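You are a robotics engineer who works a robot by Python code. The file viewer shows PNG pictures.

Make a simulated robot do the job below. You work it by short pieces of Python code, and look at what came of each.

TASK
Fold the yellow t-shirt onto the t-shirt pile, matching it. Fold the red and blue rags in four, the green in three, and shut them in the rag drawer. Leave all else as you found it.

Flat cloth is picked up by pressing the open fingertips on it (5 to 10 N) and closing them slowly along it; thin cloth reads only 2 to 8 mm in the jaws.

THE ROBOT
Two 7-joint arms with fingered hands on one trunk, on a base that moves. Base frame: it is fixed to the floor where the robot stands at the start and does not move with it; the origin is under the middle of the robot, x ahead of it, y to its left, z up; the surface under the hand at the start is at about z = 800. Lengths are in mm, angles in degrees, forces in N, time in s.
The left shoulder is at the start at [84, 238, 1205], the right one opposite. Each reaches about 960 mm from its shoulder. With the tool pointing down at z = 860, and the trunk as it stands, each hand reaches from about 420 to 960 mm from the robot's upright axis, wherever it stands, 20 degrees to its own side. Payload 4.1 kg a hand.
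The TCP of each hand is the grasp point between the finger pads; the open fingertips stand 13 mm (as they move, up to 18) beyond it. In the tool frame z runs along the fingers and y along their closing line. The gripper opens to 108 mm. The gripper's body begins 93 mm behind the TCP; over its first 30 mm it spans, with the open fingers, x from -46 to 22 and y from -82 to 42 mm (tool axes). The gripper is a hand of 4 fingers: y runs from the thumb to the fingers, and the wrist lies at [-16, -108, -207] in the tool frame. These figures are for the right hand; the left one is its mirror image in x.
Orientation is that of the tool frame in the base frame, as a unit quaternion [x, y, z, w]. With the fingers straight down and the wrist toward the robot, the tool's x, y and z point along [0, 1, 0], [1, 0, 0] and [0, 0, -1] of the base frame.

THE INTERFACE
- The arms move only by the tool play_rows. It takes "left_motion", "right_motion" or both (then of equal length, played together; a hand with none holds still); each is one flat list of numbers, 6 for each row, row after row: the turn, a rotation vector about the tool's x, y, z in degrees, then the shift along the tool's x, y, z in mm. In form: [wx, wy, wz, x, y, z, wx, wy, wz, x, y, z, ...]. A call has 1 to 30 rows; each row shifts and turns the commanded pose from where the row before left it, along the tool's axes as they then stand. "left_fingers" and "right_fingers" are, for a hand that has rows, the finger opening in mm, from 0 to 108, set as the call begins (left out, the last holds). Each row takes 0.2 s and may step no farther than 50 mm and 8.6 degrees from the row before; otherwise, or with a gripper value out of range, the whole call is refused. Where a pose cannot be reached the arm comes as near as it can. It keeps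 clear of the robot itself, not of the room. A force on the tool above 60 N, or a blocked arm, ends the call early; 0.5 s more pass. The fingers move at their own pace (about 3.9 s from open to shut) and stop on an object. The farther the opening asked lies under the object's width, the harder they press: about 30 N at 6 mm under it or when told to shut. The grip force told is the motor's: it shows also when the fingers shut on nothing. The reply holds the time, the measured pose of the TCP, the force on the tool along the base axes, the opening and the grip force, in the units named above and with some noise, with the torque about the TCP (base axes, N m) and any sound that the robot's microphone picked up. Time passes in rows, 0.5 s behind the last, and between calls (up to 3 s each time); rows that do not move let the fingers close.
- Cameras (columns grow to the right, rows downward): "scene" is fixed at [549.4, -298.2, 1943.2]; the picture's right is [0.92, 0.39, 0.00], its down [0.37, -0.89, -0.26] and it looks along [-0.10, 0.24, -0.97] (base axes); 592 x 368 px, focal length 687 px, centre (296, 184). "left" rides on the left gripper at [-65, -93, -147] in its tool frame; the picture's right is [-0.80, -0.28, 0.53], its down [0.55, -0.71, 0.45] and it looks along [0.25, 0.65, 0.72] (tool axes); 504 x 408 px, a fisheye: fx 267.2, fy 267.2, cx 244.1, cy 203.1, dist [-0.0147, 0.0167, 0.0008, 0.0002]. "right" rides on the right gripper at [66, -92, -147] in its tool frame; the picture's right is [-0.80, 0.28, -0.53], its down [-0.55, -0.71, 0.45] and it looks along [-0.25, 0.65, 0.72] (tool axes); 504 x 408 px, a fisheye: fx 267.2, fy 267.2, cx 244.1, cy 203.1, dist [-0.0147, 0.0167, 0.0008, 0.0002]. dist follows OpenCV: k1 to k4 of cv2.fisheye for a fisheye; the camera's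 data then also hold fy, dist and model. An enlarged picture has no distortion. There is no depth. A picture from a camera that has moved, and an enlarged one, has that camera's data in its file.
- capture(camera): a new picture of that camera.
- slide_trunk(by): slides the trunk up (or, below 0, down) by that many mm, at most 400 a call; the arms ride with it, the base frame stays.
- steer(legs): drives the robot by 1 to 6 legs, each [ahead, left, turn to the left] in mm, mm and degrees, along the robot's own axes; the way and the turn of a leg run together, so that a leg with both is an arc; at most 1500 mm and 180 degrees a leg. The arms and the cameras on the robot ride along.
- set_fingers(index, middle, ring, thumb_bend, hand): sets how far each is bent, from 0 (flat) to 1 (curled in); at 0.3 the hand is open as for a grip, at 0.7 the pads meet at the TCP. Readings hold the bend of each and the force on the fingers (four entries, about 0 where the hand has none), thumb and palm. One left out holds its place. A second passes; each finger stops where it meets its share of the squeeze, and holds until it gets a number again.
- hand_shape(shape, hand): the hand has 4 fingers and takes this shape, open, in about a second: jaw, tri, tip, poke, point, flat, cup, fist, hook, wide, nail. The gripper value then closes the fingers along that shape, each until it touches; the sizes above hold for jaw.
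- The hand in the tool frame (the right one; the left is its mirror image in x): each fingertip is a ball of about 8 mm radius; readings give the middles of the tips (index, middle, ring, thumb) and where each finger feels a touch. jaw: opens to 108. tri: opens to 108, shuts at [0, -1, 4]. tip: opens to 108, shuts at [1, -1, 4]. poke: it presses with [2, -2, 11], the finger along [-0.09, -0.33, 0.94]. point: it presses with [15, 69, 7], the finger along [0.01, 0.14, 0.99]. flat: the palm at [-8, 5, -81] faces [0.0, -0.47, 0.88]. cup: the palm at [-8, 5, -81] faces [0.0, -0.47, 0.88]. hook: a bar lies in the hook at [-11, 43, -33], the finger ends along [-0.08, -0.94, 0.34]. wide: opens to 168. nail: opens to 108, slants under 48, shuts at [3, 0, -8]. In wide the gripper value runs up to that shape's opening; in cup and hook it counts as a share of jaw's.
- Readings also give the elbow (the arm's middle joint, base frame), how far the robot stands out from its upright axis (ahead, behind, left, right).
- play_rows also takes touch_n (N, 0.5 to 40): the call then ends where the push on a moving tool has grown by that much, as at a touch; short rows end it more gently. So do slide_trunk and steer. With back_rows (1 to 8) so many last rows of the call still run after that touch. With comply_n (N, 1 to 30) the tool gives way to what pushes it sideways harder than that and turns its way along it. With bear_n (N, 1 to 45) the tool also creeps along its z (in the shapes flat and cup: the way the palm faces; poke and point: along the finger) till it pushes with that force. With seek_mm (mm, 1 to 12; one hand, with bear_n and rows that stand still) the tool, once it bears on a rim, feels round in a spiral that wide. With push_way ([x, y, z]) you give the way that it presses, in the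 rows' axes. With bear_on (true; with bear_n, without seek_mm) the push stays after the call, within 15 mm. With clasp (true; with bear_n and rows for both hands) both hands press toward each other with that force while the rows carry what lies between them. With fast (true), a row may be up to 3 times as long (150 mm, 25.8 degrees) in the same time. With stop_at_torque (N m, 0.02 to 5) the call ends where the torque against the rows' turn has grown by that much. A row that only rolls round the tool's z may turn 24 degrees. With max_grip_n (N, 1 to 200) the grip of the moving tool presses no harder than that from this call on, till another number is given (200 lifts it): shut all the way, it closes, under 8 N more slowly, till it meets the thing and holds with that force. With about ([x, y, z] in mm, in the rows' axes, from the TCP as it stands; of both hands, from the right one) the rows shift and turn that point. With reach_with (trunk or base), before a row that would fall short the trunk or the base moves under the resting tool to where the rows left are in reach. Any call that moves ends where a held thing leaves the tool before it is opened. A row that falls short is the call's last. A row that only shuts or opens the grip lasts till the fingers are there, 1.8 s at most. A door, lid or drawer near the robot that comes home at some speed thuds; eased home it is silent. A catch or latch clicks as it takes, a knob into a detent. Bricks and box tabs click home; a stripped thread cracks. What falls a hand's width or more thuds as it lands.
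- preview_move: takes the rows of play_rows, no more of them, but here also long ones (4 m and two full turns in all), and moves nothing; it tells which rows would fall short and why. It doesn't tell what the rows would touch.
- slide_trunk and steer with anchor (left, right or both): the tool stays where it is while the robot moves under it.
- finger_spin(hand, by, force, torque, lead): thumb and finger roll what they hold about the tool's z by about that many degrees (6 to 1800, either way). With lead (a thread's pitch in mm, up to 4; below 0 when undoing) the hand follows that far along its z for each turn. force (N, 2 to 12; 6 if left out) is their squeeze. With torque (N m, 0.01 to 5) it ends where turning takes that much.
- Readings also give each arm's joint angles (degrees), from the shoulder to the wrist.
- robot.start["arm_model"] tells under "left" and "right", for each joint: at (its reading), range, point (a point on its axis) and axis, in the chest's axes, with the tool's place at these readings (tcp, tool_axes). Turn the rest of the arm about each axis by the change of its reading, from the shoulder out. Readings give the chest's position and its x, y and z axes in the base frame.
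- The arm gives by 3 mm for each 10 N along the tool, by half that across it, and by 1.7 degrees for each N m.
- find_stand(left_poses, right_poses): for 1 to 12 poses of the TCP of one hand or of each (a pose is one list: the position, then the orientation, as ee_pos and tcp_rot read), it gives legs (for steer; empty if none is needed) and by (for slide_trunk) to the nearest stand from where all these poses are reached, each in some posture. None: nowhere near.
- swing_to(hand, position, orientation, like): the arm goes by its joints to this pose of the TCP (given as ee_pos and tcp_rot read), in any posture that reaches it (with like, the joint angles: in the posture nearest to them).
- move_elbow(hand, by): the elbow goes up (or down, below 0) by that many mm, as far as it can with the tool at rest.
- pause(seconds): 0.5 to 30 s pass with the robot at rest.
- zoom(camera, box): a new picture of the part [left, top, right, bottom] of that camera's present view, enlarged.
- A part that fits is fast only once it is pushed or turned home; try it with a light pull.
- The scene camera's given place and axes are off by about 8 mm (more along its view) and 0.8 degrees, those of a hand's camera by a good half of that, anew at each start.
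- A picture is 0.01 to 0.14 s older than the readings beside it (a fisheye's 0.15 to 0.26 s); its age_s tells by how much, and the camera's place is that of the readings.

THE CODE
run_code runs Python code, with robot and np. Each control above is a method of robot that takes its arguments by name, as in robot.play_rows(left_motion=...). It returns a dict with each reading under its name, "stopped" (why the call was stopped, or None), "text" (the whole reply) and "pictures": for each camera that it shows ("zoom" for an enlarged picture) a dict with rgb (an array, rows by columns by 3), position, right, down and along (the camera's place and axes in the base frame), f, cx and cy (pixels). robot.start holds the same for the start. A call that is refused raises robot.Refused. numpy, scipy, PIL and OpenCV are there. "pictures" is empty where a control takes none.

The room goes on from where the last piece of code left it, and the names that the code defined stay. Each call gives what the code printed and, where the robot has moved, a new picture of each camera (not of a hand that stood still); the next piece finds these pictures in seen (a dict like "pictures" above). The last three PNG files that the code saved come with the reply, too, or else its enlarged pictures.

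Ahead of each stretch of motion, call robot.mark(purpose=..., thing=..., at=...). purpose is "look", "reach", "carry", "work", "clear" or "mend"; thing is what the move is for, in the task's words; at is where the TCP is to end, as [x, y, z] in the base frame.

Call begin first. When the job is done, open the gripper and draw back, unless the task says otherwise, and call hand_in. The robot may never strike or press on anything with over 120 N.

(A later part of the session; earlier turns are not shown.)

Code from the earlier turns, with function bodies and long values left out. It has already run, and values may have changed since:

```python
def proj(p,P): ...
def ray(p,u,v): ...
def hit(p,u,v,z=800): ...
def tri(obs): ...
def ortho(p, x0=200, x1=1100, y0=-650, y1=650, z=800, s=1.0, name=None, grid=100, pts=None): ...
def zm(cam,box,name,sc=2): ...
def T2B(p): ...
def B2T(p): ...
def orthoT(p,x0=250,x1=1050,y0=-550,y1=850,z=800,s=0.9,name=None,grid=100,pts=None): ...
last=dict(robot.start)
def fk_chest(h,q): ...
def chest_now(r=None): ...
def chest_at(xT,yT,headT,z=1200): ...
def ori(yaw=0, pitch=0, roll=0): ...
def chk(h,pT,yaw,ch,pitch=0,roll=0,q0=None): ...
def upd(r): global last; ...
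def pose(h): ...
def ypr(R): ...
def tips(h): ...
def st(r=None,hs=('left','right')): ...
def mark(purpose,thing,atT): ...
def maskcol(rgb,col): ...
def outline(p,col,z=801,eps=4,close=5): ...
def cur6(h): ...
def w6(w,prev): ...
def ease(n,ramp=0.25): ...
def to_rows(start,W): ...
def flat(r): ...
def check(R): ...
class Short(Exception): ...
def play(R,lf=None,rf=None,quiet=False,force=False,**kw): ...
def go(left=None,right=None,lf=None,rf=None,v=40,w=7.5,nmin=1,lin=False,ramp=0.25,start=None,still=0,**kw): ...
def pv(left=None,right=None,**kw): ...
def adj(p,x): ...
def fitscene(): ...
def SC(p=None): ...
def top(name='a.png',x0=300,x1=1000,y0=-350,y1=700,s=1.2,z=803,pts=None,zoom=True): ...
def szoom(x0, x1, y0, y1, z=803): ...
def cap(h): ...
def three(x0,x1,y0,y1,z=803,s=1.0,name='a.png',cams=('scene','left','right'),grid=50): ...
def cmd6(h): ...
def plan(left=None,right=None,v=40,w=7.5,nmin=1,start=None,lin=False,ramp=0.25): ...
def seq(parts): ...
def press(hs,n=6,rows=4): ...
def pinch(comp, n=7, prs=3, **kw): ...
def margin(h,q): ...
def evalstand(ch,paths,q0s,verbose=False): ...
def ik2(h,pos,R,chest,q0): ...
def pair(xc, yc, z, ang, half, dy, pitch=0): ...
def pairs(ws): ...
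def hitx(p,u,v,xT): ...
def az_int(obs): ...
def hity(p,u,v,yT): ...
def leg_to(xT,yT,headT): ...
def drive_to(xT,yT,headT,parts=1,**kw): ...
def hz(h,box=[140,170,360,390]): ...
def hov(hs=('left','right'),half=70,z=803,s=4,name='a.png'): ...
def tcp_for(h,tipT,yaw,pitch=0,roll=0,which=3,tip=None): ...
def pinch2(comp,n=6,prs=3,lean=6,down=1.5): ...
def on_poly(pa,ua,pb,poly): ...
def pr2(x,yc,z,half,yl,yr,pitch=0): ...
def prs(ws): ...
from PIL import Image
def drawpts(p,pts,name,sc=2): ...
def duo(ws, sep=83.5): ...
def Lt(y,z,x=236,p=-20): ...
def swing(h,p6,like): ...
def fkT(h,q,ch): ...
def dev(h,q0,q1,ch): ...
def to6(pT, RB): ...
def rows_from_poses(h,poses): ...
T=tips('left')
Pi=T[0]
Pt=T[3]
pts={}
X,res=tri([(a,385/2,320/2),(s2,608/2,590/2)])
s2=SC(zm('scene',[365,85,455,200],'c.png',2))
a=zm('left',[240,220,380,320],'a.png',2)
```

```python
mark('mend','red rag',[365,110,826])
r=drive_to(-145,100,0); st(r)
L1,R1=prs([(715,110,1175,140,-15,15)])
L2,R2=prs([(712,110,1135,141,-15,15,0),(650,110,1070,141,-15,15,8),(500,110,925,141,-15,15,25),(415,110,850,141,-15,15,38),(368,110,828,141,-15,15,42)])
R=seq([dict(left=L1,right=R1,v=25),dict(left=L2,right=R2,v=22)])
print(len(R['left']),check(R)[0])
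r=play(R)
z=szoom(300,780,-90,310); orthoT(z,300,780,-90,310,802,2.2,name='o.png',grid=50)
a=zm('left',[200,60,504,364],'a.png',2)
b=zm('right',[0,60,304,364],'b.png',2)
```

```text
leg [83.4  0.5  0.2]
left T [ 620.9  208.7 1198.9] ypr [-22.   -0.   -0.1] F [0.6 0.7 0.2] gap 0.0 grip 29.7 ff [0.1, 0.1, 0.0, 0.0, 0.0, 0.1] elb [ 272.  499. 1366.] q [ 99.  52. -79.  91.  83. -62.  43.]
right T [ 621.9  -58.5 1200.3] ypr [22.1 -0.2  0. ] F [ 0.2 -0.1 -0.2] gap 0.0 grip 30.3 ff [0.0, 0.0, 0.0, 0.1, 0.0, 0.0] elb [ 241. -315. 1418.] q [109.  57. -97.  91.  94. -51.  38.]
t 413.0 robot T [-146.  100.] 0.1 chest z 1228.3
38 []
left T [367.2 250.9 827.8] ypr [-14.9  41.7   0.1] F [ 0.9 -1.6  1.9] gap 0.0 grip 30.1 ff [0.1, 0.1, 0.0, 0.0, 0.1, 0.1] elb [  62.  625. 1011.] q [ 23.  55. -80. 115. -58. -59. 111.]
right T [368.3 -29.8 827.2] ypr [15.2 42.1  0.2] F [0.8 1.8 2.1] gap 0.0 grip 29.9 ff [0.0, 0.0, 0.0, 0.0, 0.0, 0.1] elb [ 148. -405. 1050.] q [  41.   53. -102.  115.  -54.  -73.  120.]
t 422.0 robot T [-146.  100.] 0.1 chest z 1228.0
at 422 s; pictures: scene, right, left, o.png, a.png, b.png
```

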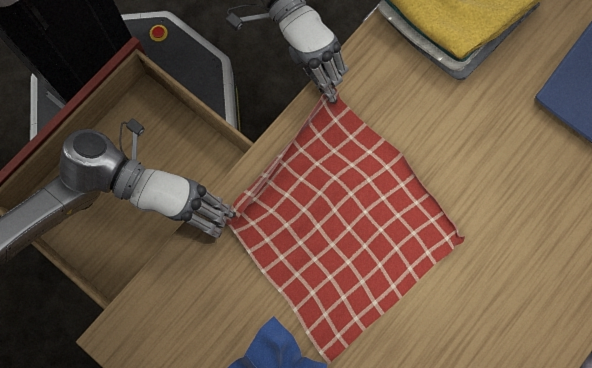

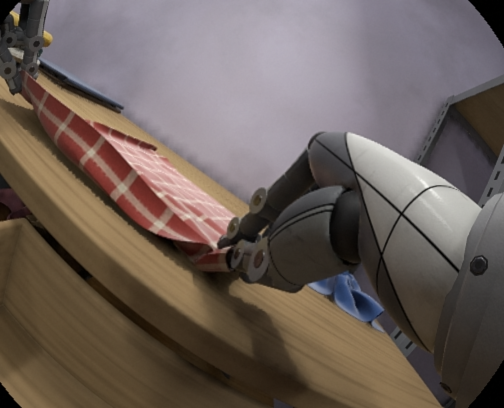

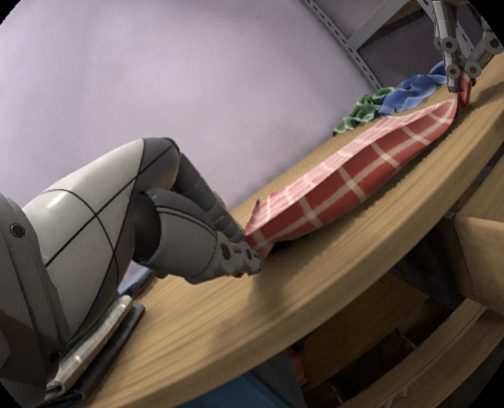

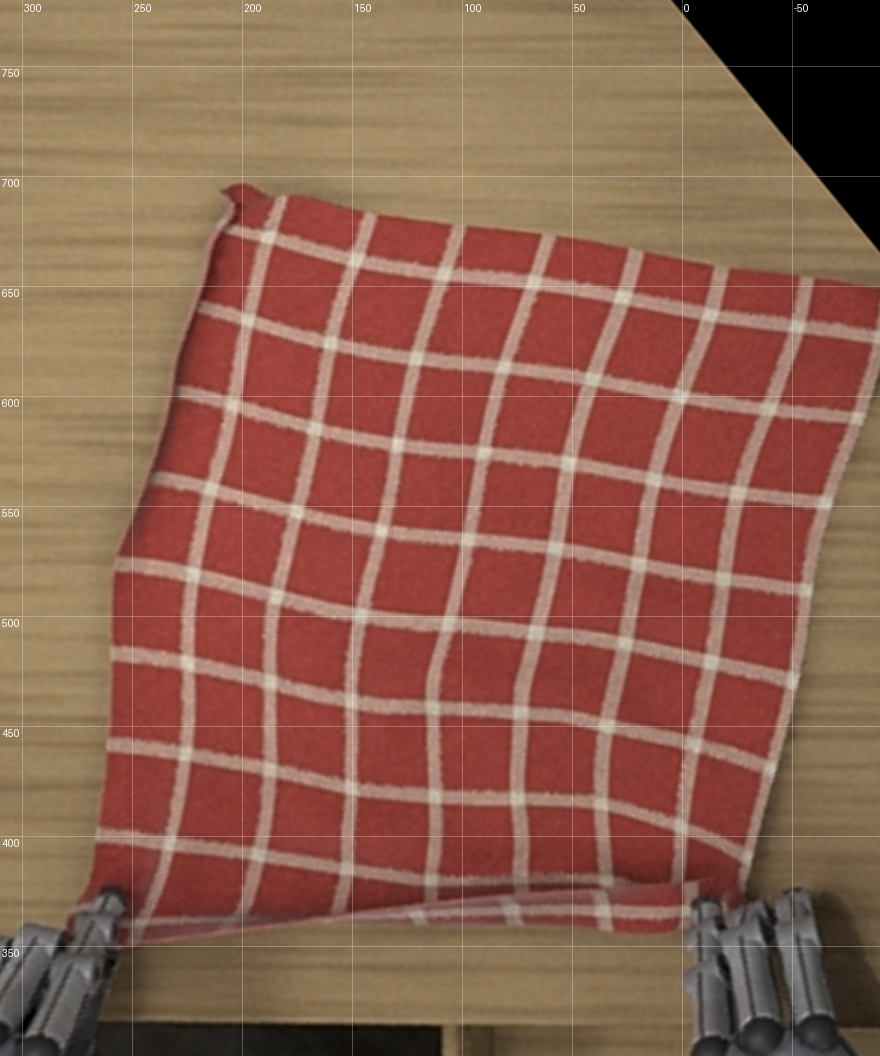

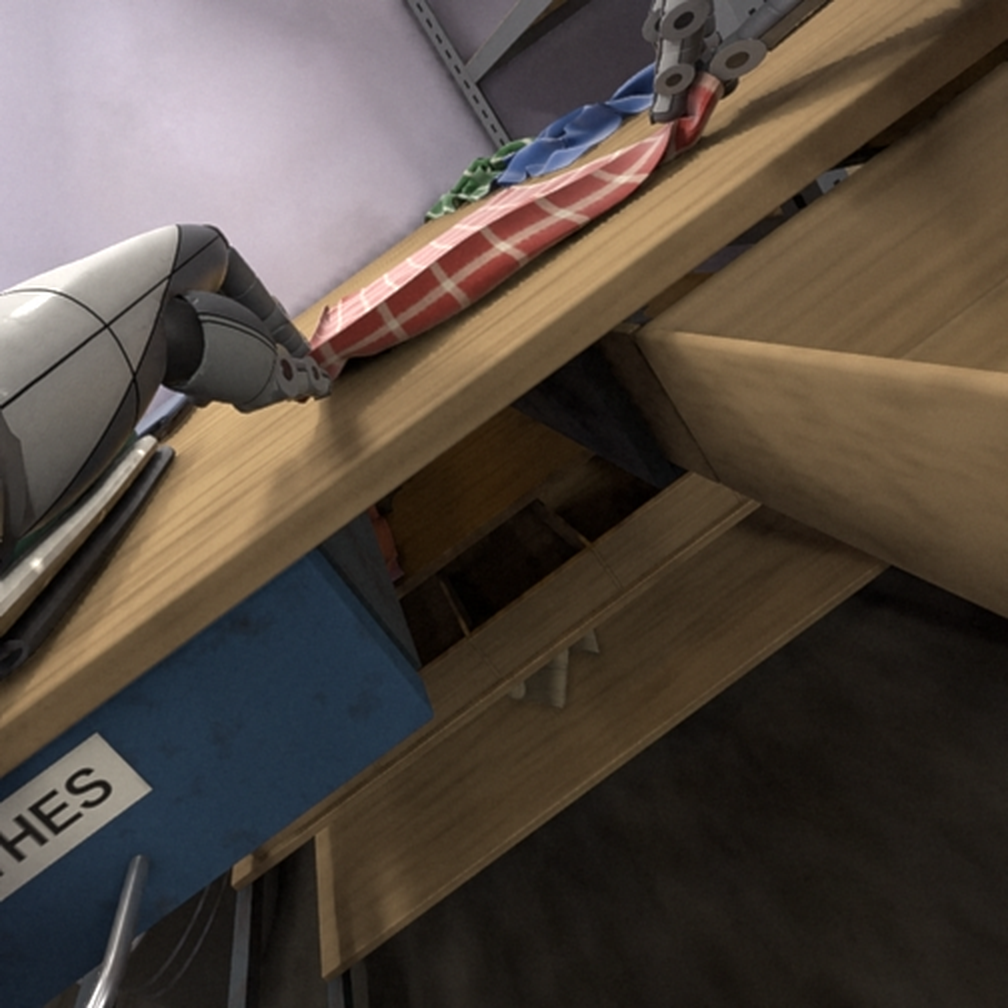

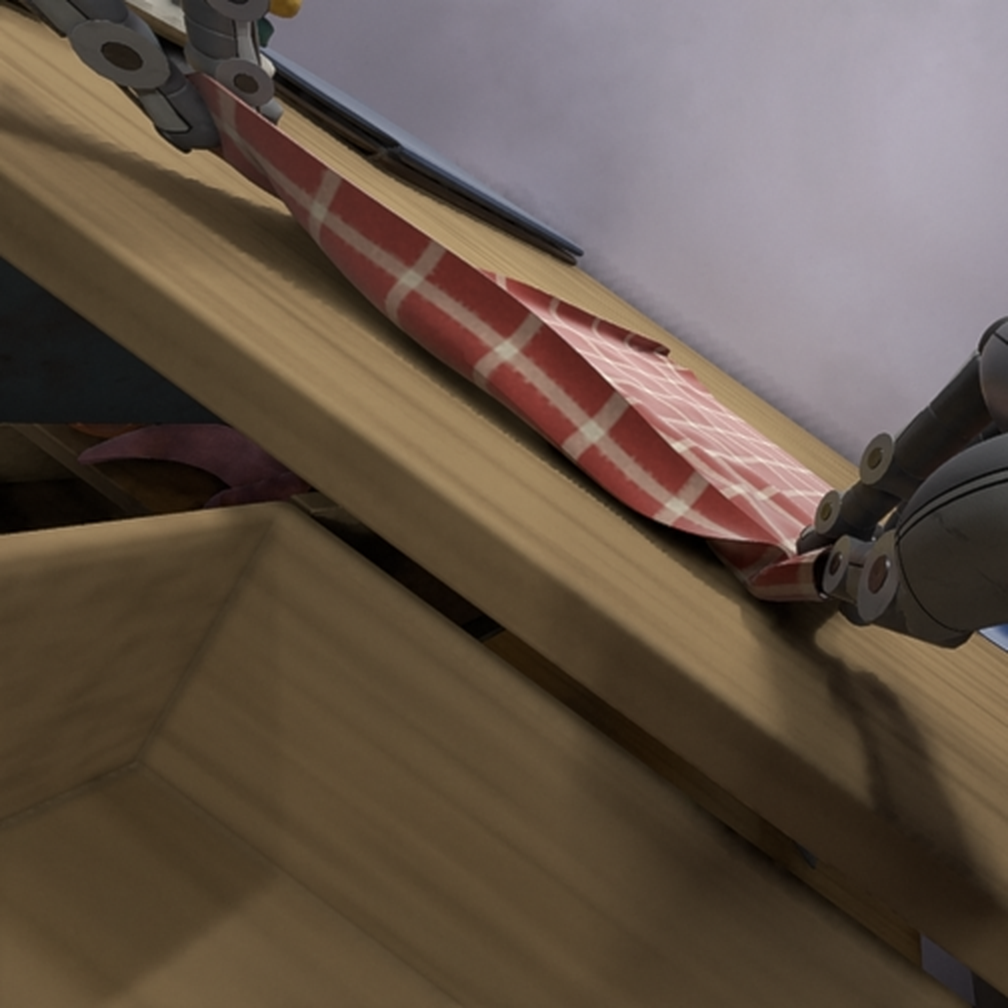

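```python
mark('clear','red rag',[310,110,880])
L1,R1=[[358,252,824,-15,44,0]],[[350,-28,824,15,44,0]]
r=go(L1,R1,v=8,quiet=True)
r=go([[356,252,826,-15,44,0]],[[348,-28,826,15,44,0]],lf=22,rf=22,nmin=2,still=2,quiet=True)
r=go([[325,256,832,-15,42,0],[320,265,890,-30,20,0]],[[317,-34,832,15,42,0],[310,-50,890,20,20,0]],v=22)
z=szoom(300,780,-110,310); orthoT(z,300,780,-110,310,802,2.2,name='o.png',grid=50)
a=zm('left',[200,60,504,364],'a.png',2)
b=zm('right',[60,100,304,344],'b.png',2)
```

```text
left T [320.  264.7 891.7] ypr [-29.8  20.    0.1] F [1.2 0.5 0.2] gap 23.2 grip 0.0 ff [0.0, 0.0, 0.0, 0.1, 0.1, 0.0] elb [  90.  676. 1139.] q [ 38.  72. -87. 138. -22. -48.  91.]
right T [310.2 -50.1 889.4] ypr [20.1 20.  -0.3] F [ 1.5 -0.4  0.8] gap 23.6 grip 0.0 ff [0.0, 0.0, 0.0, 0.1, 0.0, 0.0] elb [ 151. -447. 1140.] q [  50.   65. -104.  141.  -25.  -70.  103.]
t 427.2 robot T [-146.  100.] 0.1 chest z 1229.2
at 427 s; pictures: scene, right, left, o.png, a.png, b.png
```

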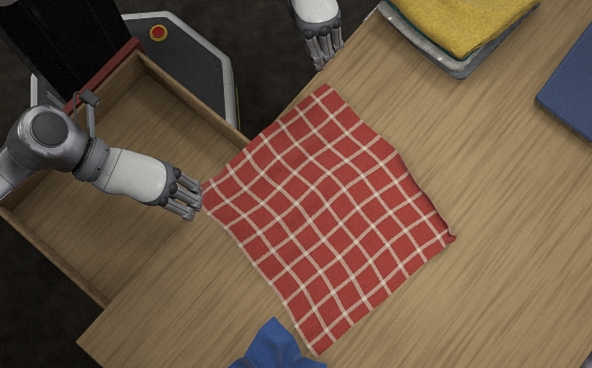

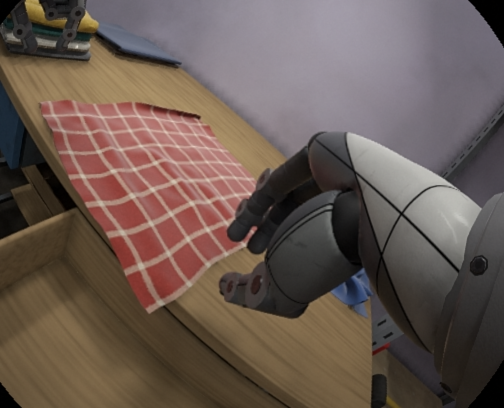

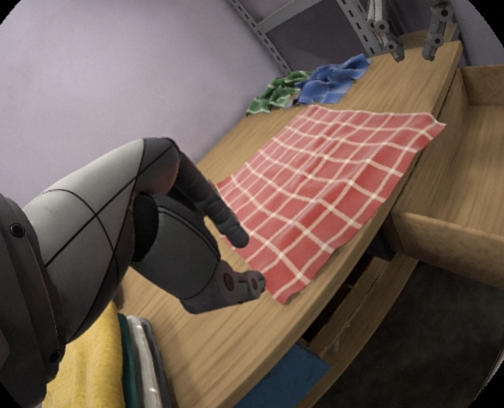

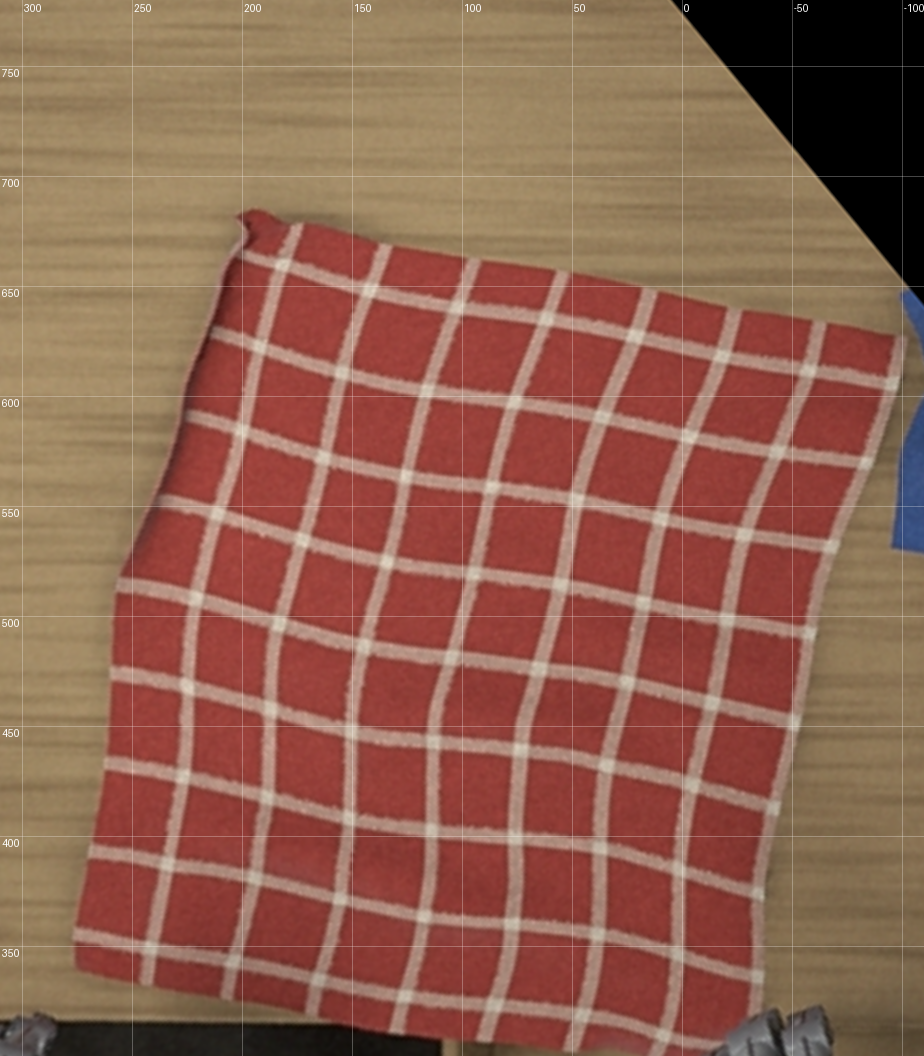

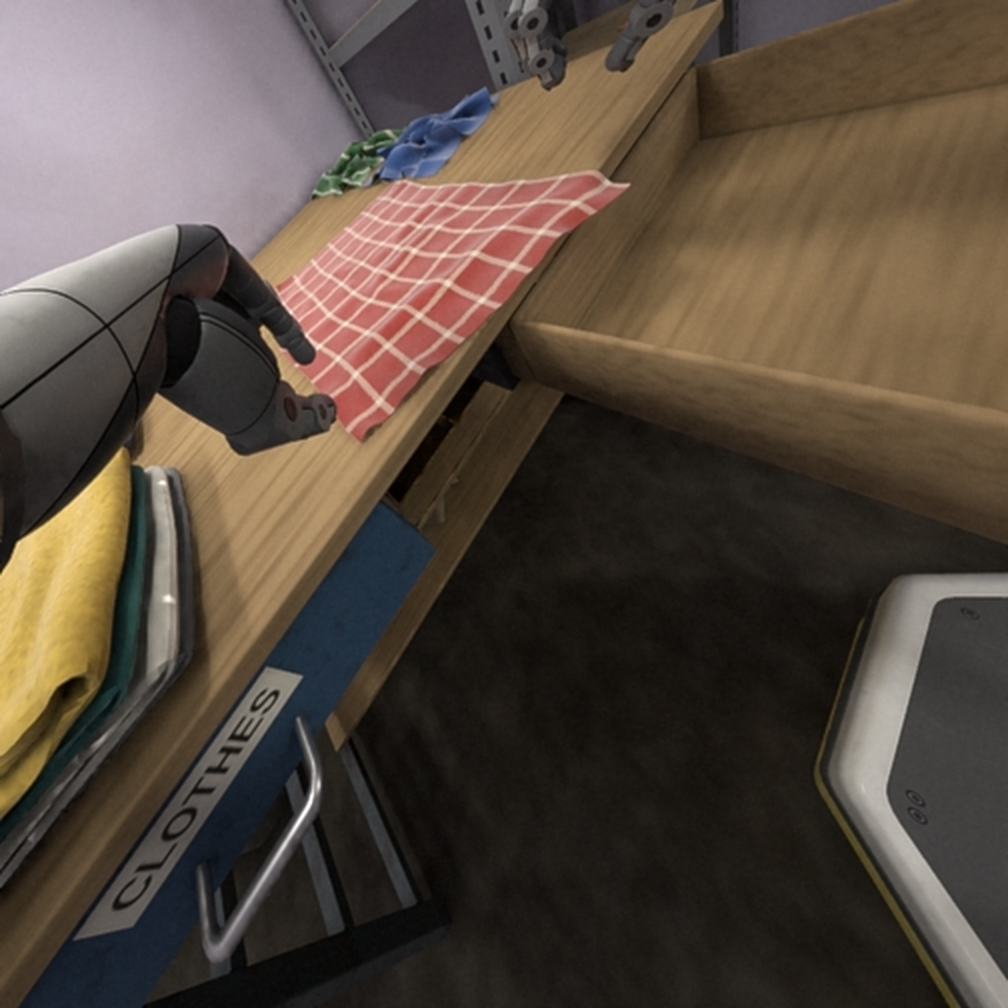

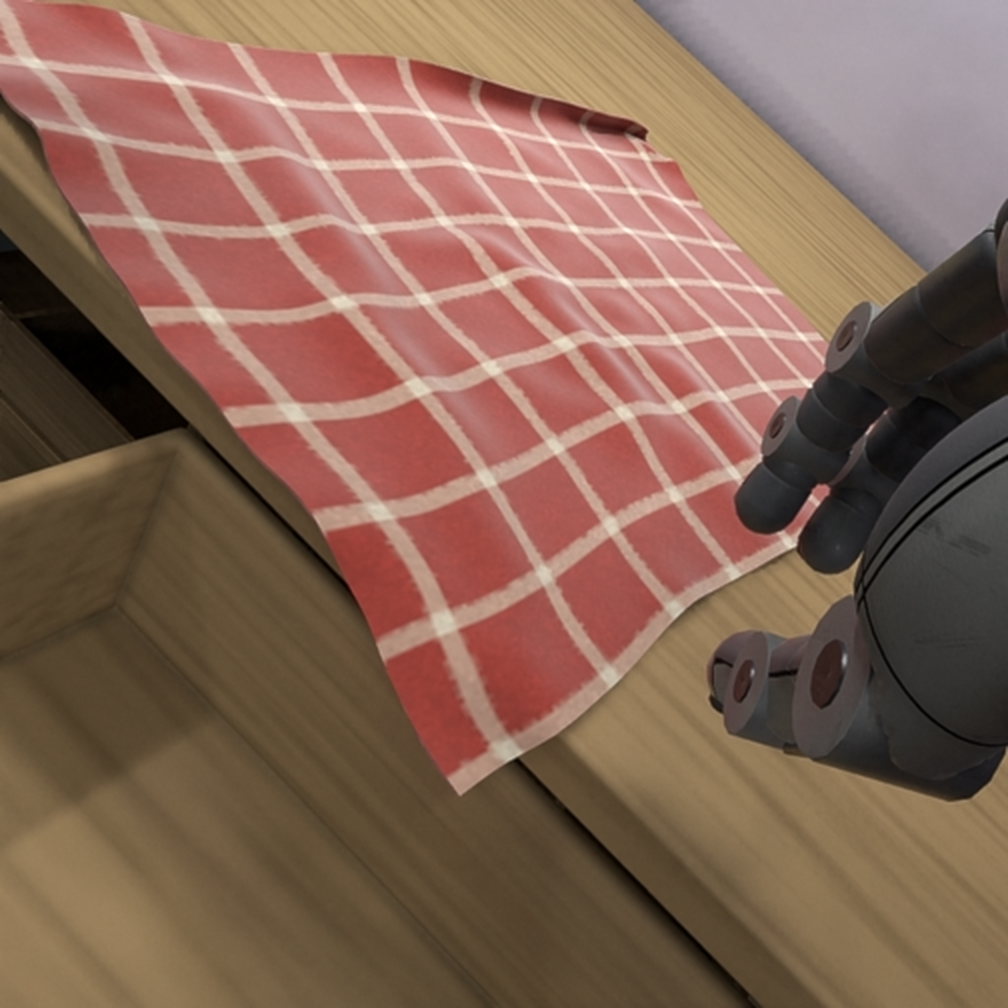

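```python
mark('mend','red rag',[690,203,815])
R=seq([dict(left=[[420,262,850,-12,5,0],[480,252,817,-10,0,0]],right=[[380,-42,875,5,8,0]],v=28),
       dict(left=[[545,240,815.3,-12,0,0],[615,222,815.3,-14,0,0],[700,201,815.3,-14,0,0]],right=[[440,-34,860,-8,2,0]],v=16),
       dict(left=[[705,205,850,-14,0,0],[600,228,870,-12,0,0],[514,237,852,-10,0,0]],right=[[460,-32,850,-12,0,0]],v=35)])
print(len(R['left']),check(R)[0])
r=play(R,rf=56)
z=szoom(260,780,-110,310); orthoT(z,260,780,-110,310,802,2,name='o.png',grid=50)
a=zm('left',[160,100,420,360],'a.png',2)
b=zm('right',[60,60,304,344],'b.png',2)
```

```text
37 []
left T [514.6 237.1 851.6] ypr [-10.1  -0.3  -0.1] F [1.7 1.3 1.7] gap 22.8 grip 0.0 ff [0.0, 0.0, 0.0, 0.1, 0.0, 0.0] elb [ 246.  557. 1159.] q [ 65.  51. -89. 109.  30. -57.  84.]
right T [460.1 -32.3 849.8] ypr [-12.1   0.1   0.2] F [1.4 1.2 1.8] gap 53.6 grip 0.0 ff [0.1, 0.0, 0.1, 0.0, 0.0, 0.0] elb [ 254. -343. 1144.] q [ 64.  48. -91. 118.  27. -80. 110.]
t 435.6 robot T [-146.  100.] 0.1 chest z 1227.8
at 436 s; pictures: scene, right, left, o.png, a.png, b.png
```

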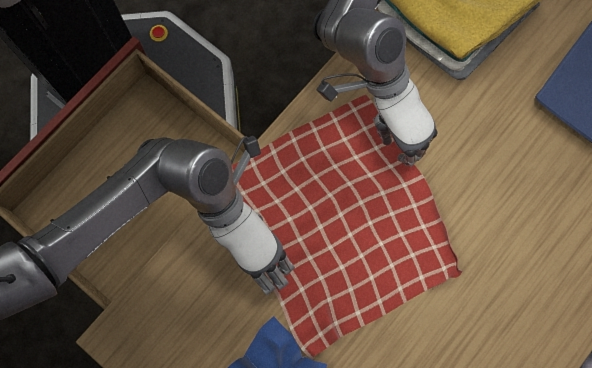

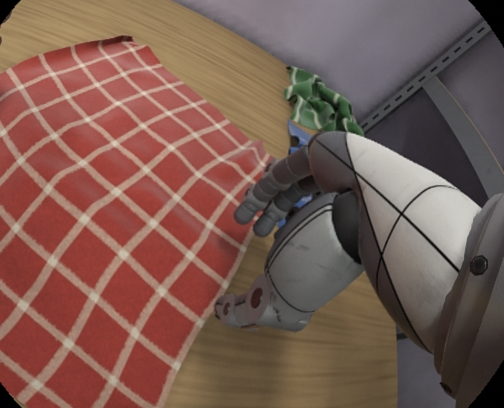

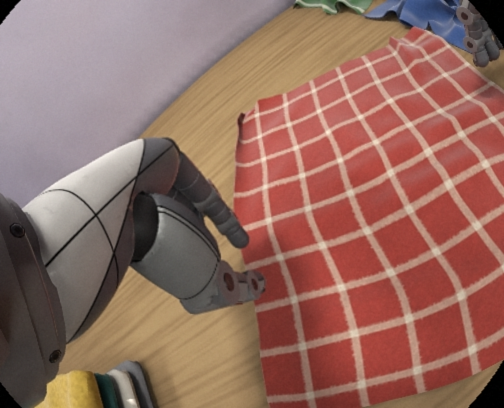

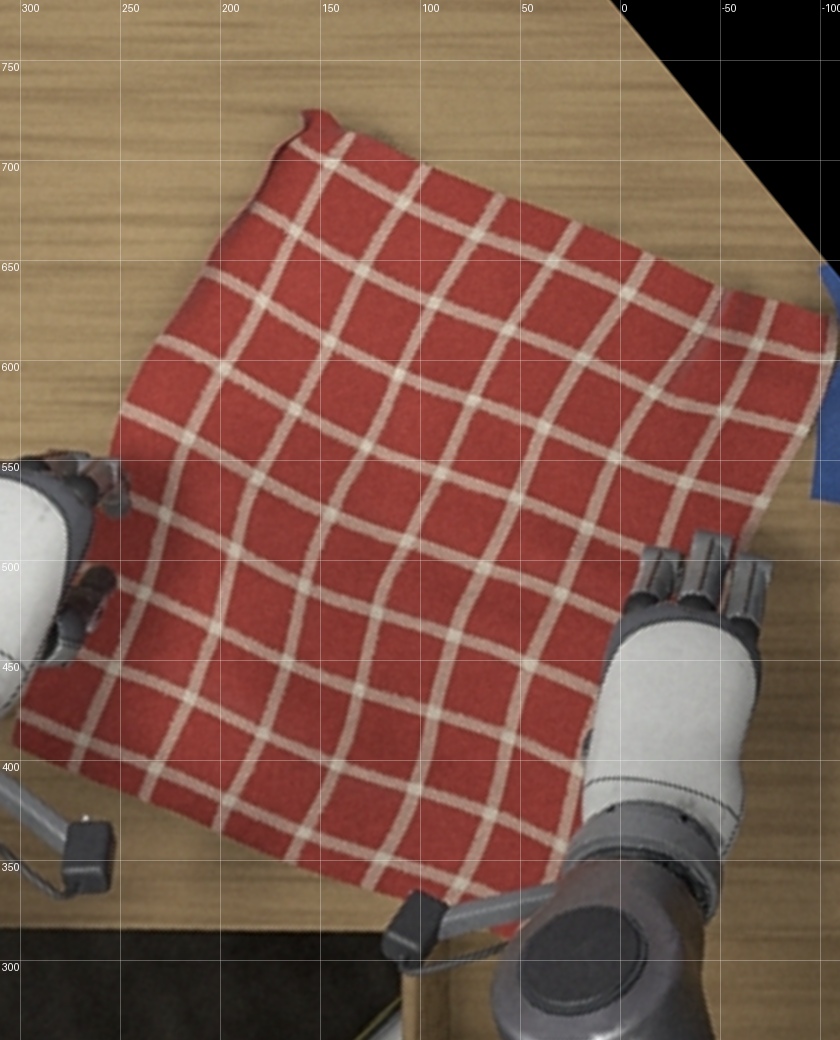

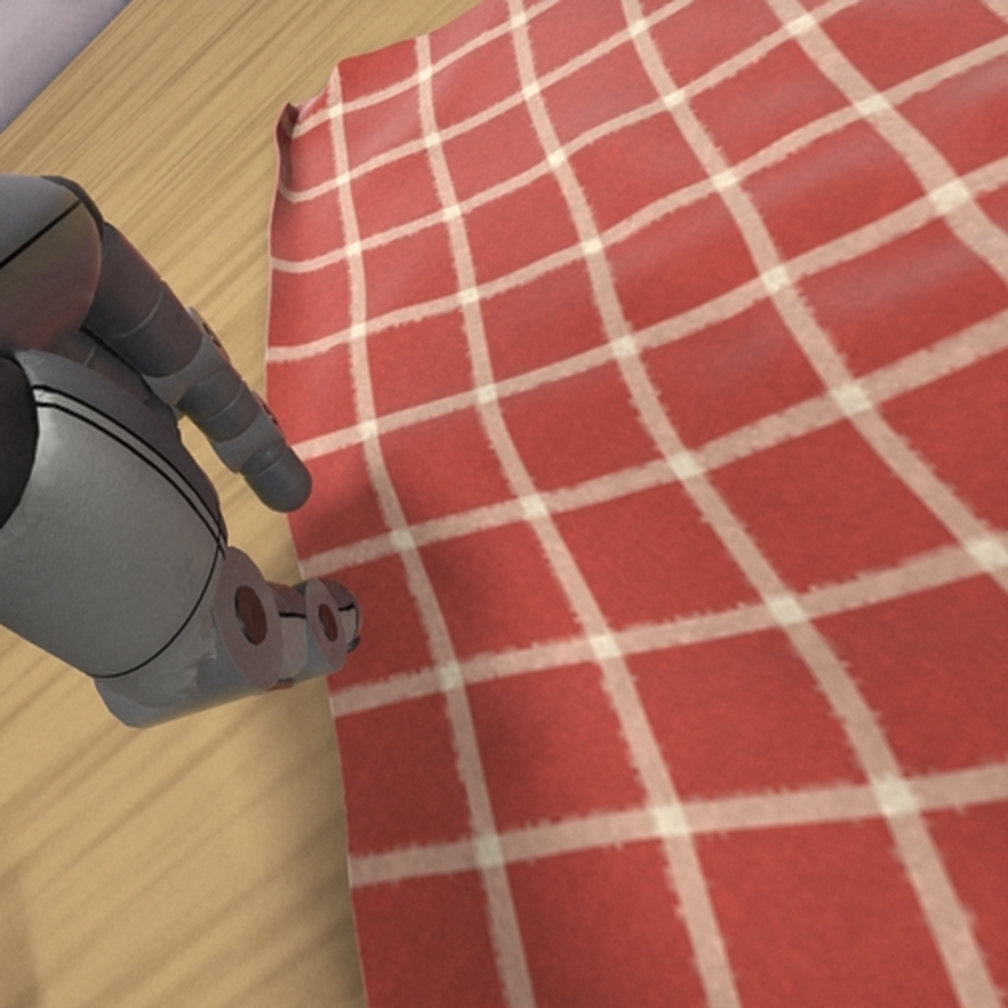

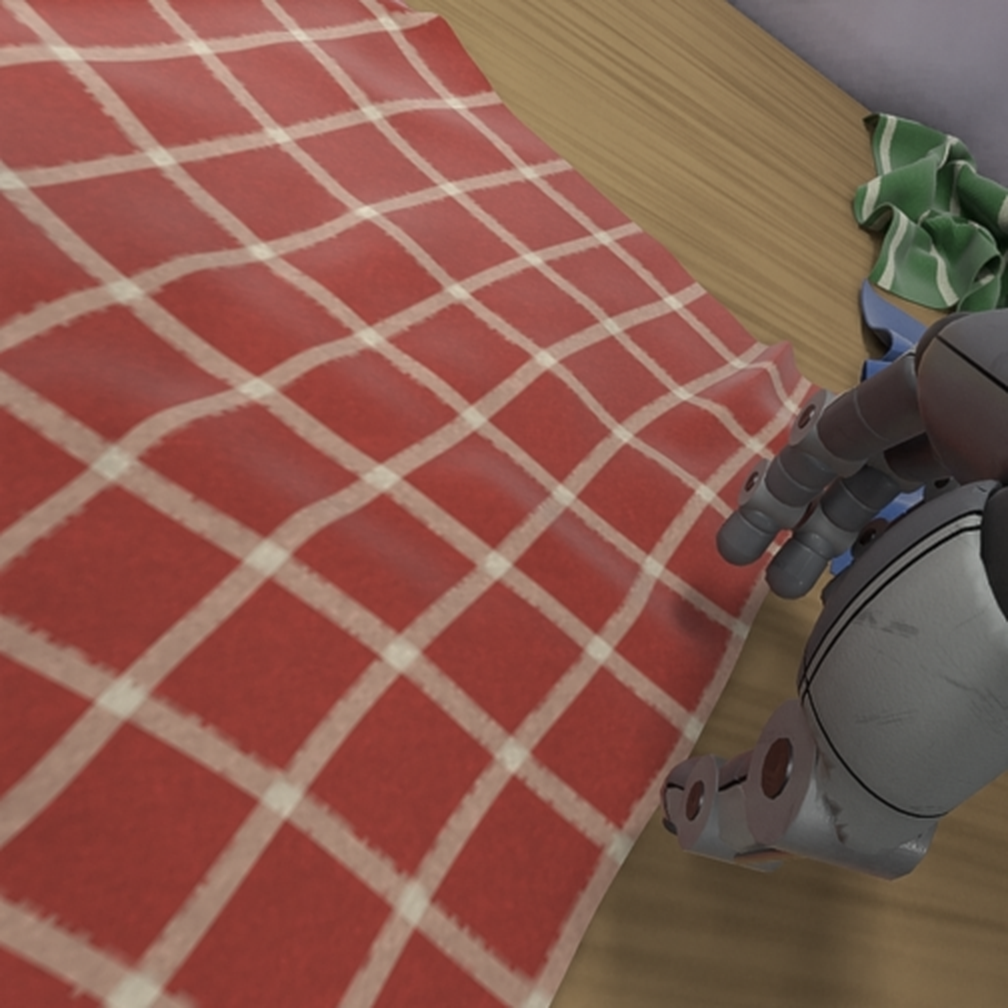

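```python
o1=orthoT(a,490,660,150,300,801.5,4,grid=20); o2=orthoT(b,390,560,-90,60,801.5,4,grid=20)
Image.fromarray(np.hstack([np.array(o1),np.array(o2)])).save('o.png')
# bias of each hand camera at its own fingertips
for h,p in (('left',a),('right',b)):
    print(h,(proj(p,T2B(tips(h)))*2).round().tolist())
```

```text
left [[283.0, 481.0], [118.0, 498.0], [19.0, 546.0], [325.0, 617.0]]
right [[747.0, 538.0], [794.0, 571.0], [850.0, 593.0], [700.0, 788.0]]
at 436 s; pictures: o.png
```

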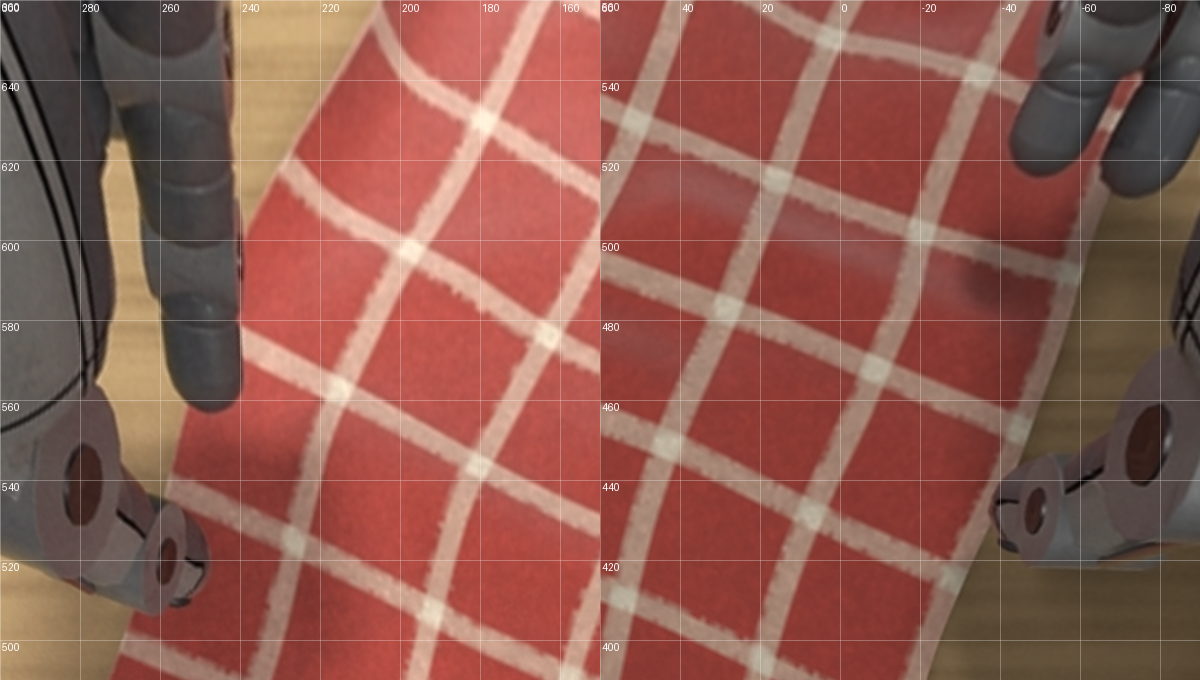

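```python
mark('work','red rag',[573,229,814])
r=go([[560,231,840,-21,0.7,0],[573,229,814.5,-24,0.7,0]],[[462,-30,835,-18,0.7,0],[463.5,-29,814.5,-20,0.7,0]],lf=55,rf=55,v=12,nmin=7)
r=pinch({'left':0,'right':0},n=7.5)
l,rr=cur6('left'),cur6('right')
r=go([[l[0],l[1]-1,865,-23,0,0]],[[rr[0],rr[1]+1,865,-21,0,0]],v=12)
```

```text
left T [572.5 229.  814.7] ypr [-24.    0.7   0.1] F [0.5 1.1 0.8] gap 54.0 grip 0.1 ff [0.0, 0.0, 0.0, 0.1, 0.1, 0.1] elb [ 262.  527. 1148.] q [ 66.  46. -92.  92.  36. -38.  66.]
right T [463.4 -28.7 814.7] ypr [-19.9   0.4  -0.3] F [ 1.3 -1.8  1.1] gap 53.6 grip 0.1 ff [0.0, 0.0, 0.0, 0.0, 0.1, 0.1] elb [ 258. -321. 1116.] q [ 62.  43. -92. 112.  26. -84. 116.]
t 437.9 robot T [-146.  100.] 0.1 chest z 1228.2
left T [572.6 229.1 813.3] ypr [-24.2   0.8   0.1] F [1.2 1.8 7.7] gap 0.0 grip 29.7 ff [0.0, 0.0, 0.0, 0.0, 0.1, 0.0] elb [ 263.  526. 1146.] q [ 65.  46. -92.  92.  36. -38.  65.]
right T [463.5 -28.7 813.6] ypr [-19.9   0.4  -0.2] F [-0.8  0.3  7.6] gap 0.0 grip 29.7 ff [0.1, 0.1, 0.0, 0.1, 0.0, 0.0] elb [ 258. -320. 1115.] q [ 61.  43. -92. 112.  26. -84. 116.]
t 444.5 robot T [-146.  100.] 0.1 chest z 1228.2
left tips [[575.0, 226.0, 809.0], [573.0, 239.0, 876.0], [580.0, 256.0, 885.0], [562.0, 234.0, 810.0]]
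right tips [[469.0, -21.0, 810.0], [466.0, -37.0, 809.0], [454.0, -54.0, 813.0], [454.0, -25.0, 809.0]]
left T [573.  227.9 865.4] ypr [-23.1   0.2   0.2] F [1.3 0.4 1.3] gap 0.0 grip 30.2 ff [0.1, 0.0, 0.1, 0.0, 0.1, 0.0] elb [ 266.  535. 1181.] q [ 70.  49. -90.  97.  41. -43.  65.]
right T [463.3 -27.6 865. ] ypr [-20.9  -0.2   0.1] F [0.7 0.4 0.4] gap 0.0 grip 29.4 ff [0.0, 0.0, 0.1, 0.1, 0.0, 0.1] elb [ 264. -327. 1143.] q [ 65.  45. -88. 118.  31. -88. 115.]
t 446.2 robot T [-146.  100.] 0.1 chest z 1228.4
at 446 s; pictures: scene, right, left
```

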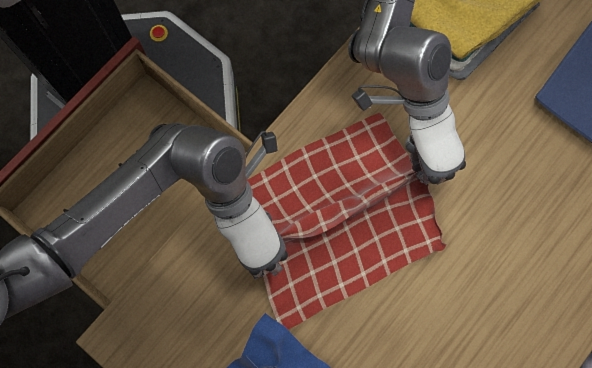

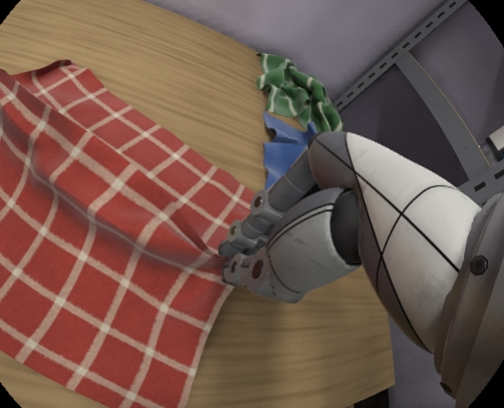

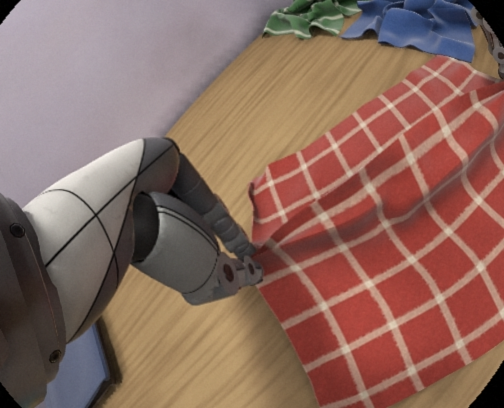

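```python
mark('work','red rag',[595,110,985])
def duoy(ws,half=141.5):
    # (x,yc,z,angle,pitch): hands on a line turned by angle, both closing across it
    L=[];R=[]
    for x,yc,z,an,p in ws:
        d=np.array([-np.sin(np.radians(an)),np.cos(np.radians(an))])*half
        L.append([x+d[0],yc+d[1],z,an-3,p,0]); R.append([x-d[0],yc-d[1],z,an+3,p,0])
    return L,R
L1,R1=duoy([(518,100,935,-23,0),(525,102,985,-20,0),(595,110,990,0,0)])
r=go(L1,R1,v=22,still=3)
a=zm('left',[200,60,504,364],'a.png',2)
b=zm('right',[0,60,304,364],'b.png',2)
```

```text
left T [594.9 251.9 989.7] ypr [-2.7 -0.2 -0. ] F [1.1 0.3 1.3] gap 0.0 grip 29.7 ff [0.0, 0.1, 0.1, 0.1, 0.0, 0.0] elb [ 271.  537. 1261.] q [ 82.  53. -88. 103.  51. -60.  79.]
right T [595.3 -31.1 989.5] ypr [ 2.7  0.3 -0.1] F [ 1.7  3.  -0.2] gap 0.0 grip 29.9 ff [0.0, 0.0, 0.1, 0.0, 0.0, 0.0] elb [ 278. -327. 1228.] q [ 77.  49. -80. 102.  48. -66.  77.]
t 450.9 robot T [-146.  100.] 0.1 chest z 1228.8
at 451 s; pictures: scene, right, left, a.png, b.png
```

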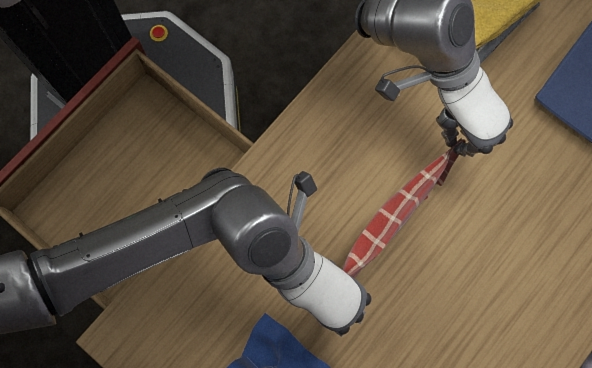

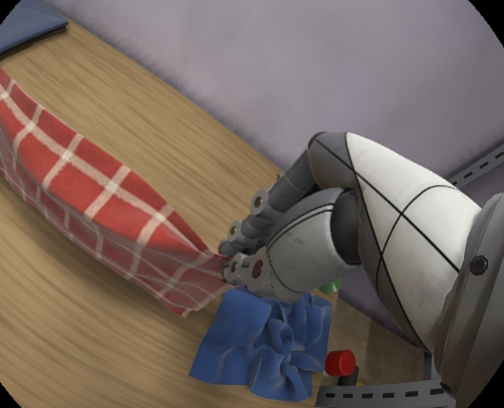

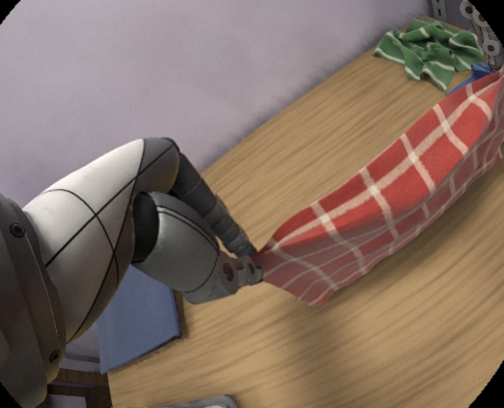

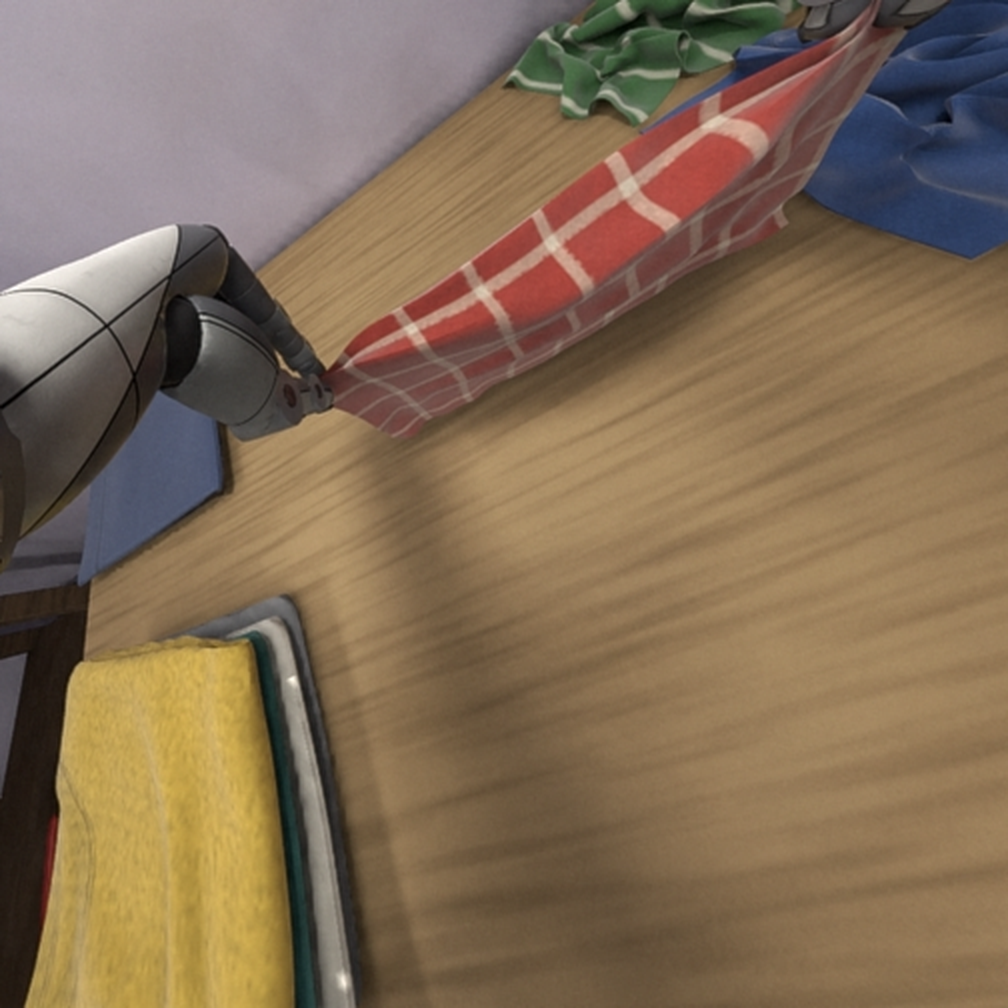

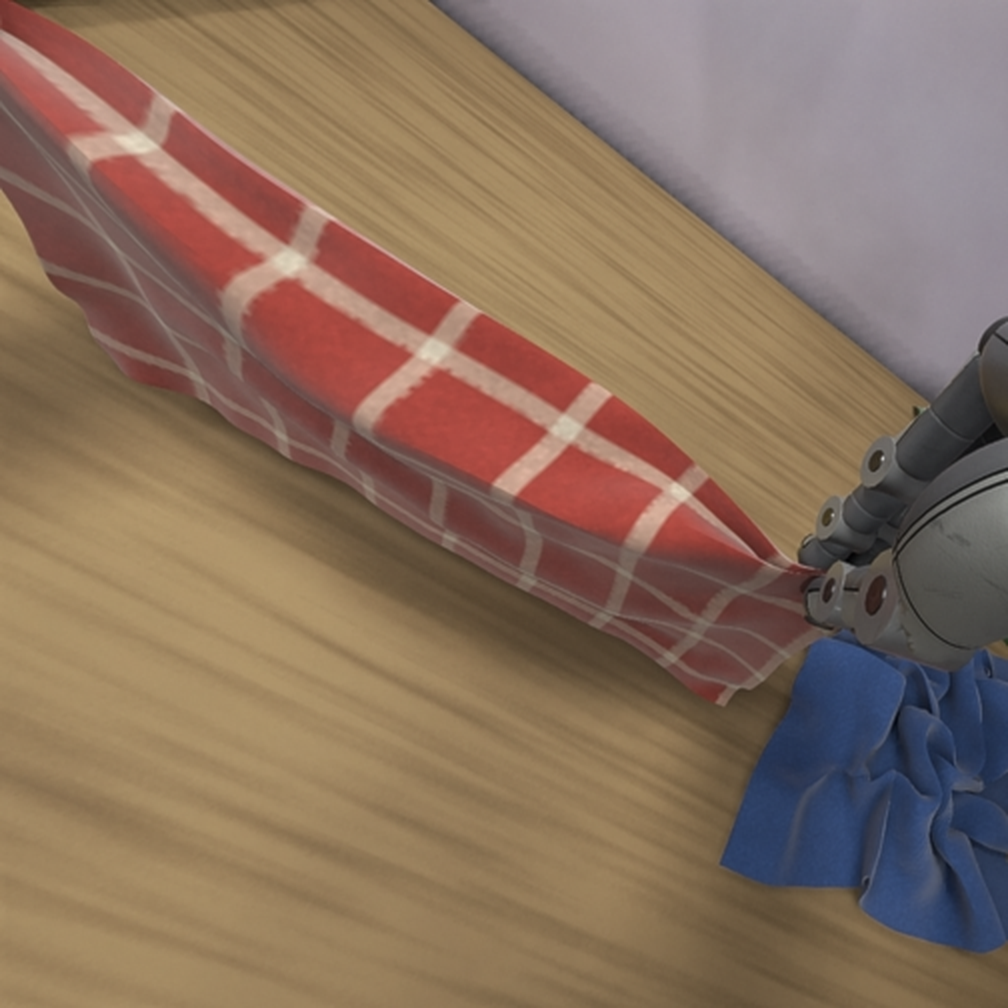

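```python
mark('work','red rag',[400,110,826])
L1,R1=duoy([(588,110,958,0,3),(545,110,940,0,12),(485,110,898,0,24),(430,110,852,0,36),(400,110,826,0,42)])
r=go(L1,R1,v=17,still=1)
z=szoom(330,630,-80,300); orthoT(z,330,630,-80,300,803,2.6,name='o.png',grid=50)
a=zm('left',[200,60,504,364],'a.png',2)
```

```text
left T [400.3 251.4 826.6] ypr [-2.9 41.8 -0.1] F [ 0.4 -0.8  3.1] gap 0.0 grip 30.2 ff [0.1, 0.0, 0.0, 0.0, 0.0, 0.0] elb [ 158.  586. 1040.] q [  41.   50. -100.  114.  -45.  -83.  119.]
right T [399.  -32.2 827. ] ypr [ 3.3 41.7 -0.1] F [-1.2  0.8  0.8] gap 0.0 grip 30.2 ff [0.1, 0.0, 0.1, 0.0, 0.0, 0.1] elb [ 151. -376. 1016.] q [ 38.  47. -95. 113. -46. -82. 114.]
t 457.4 robot T [-146.  100.] 0.1 chest z 1227.8
at 457 s; pictures: scene, right, left, o.png, a.png
```

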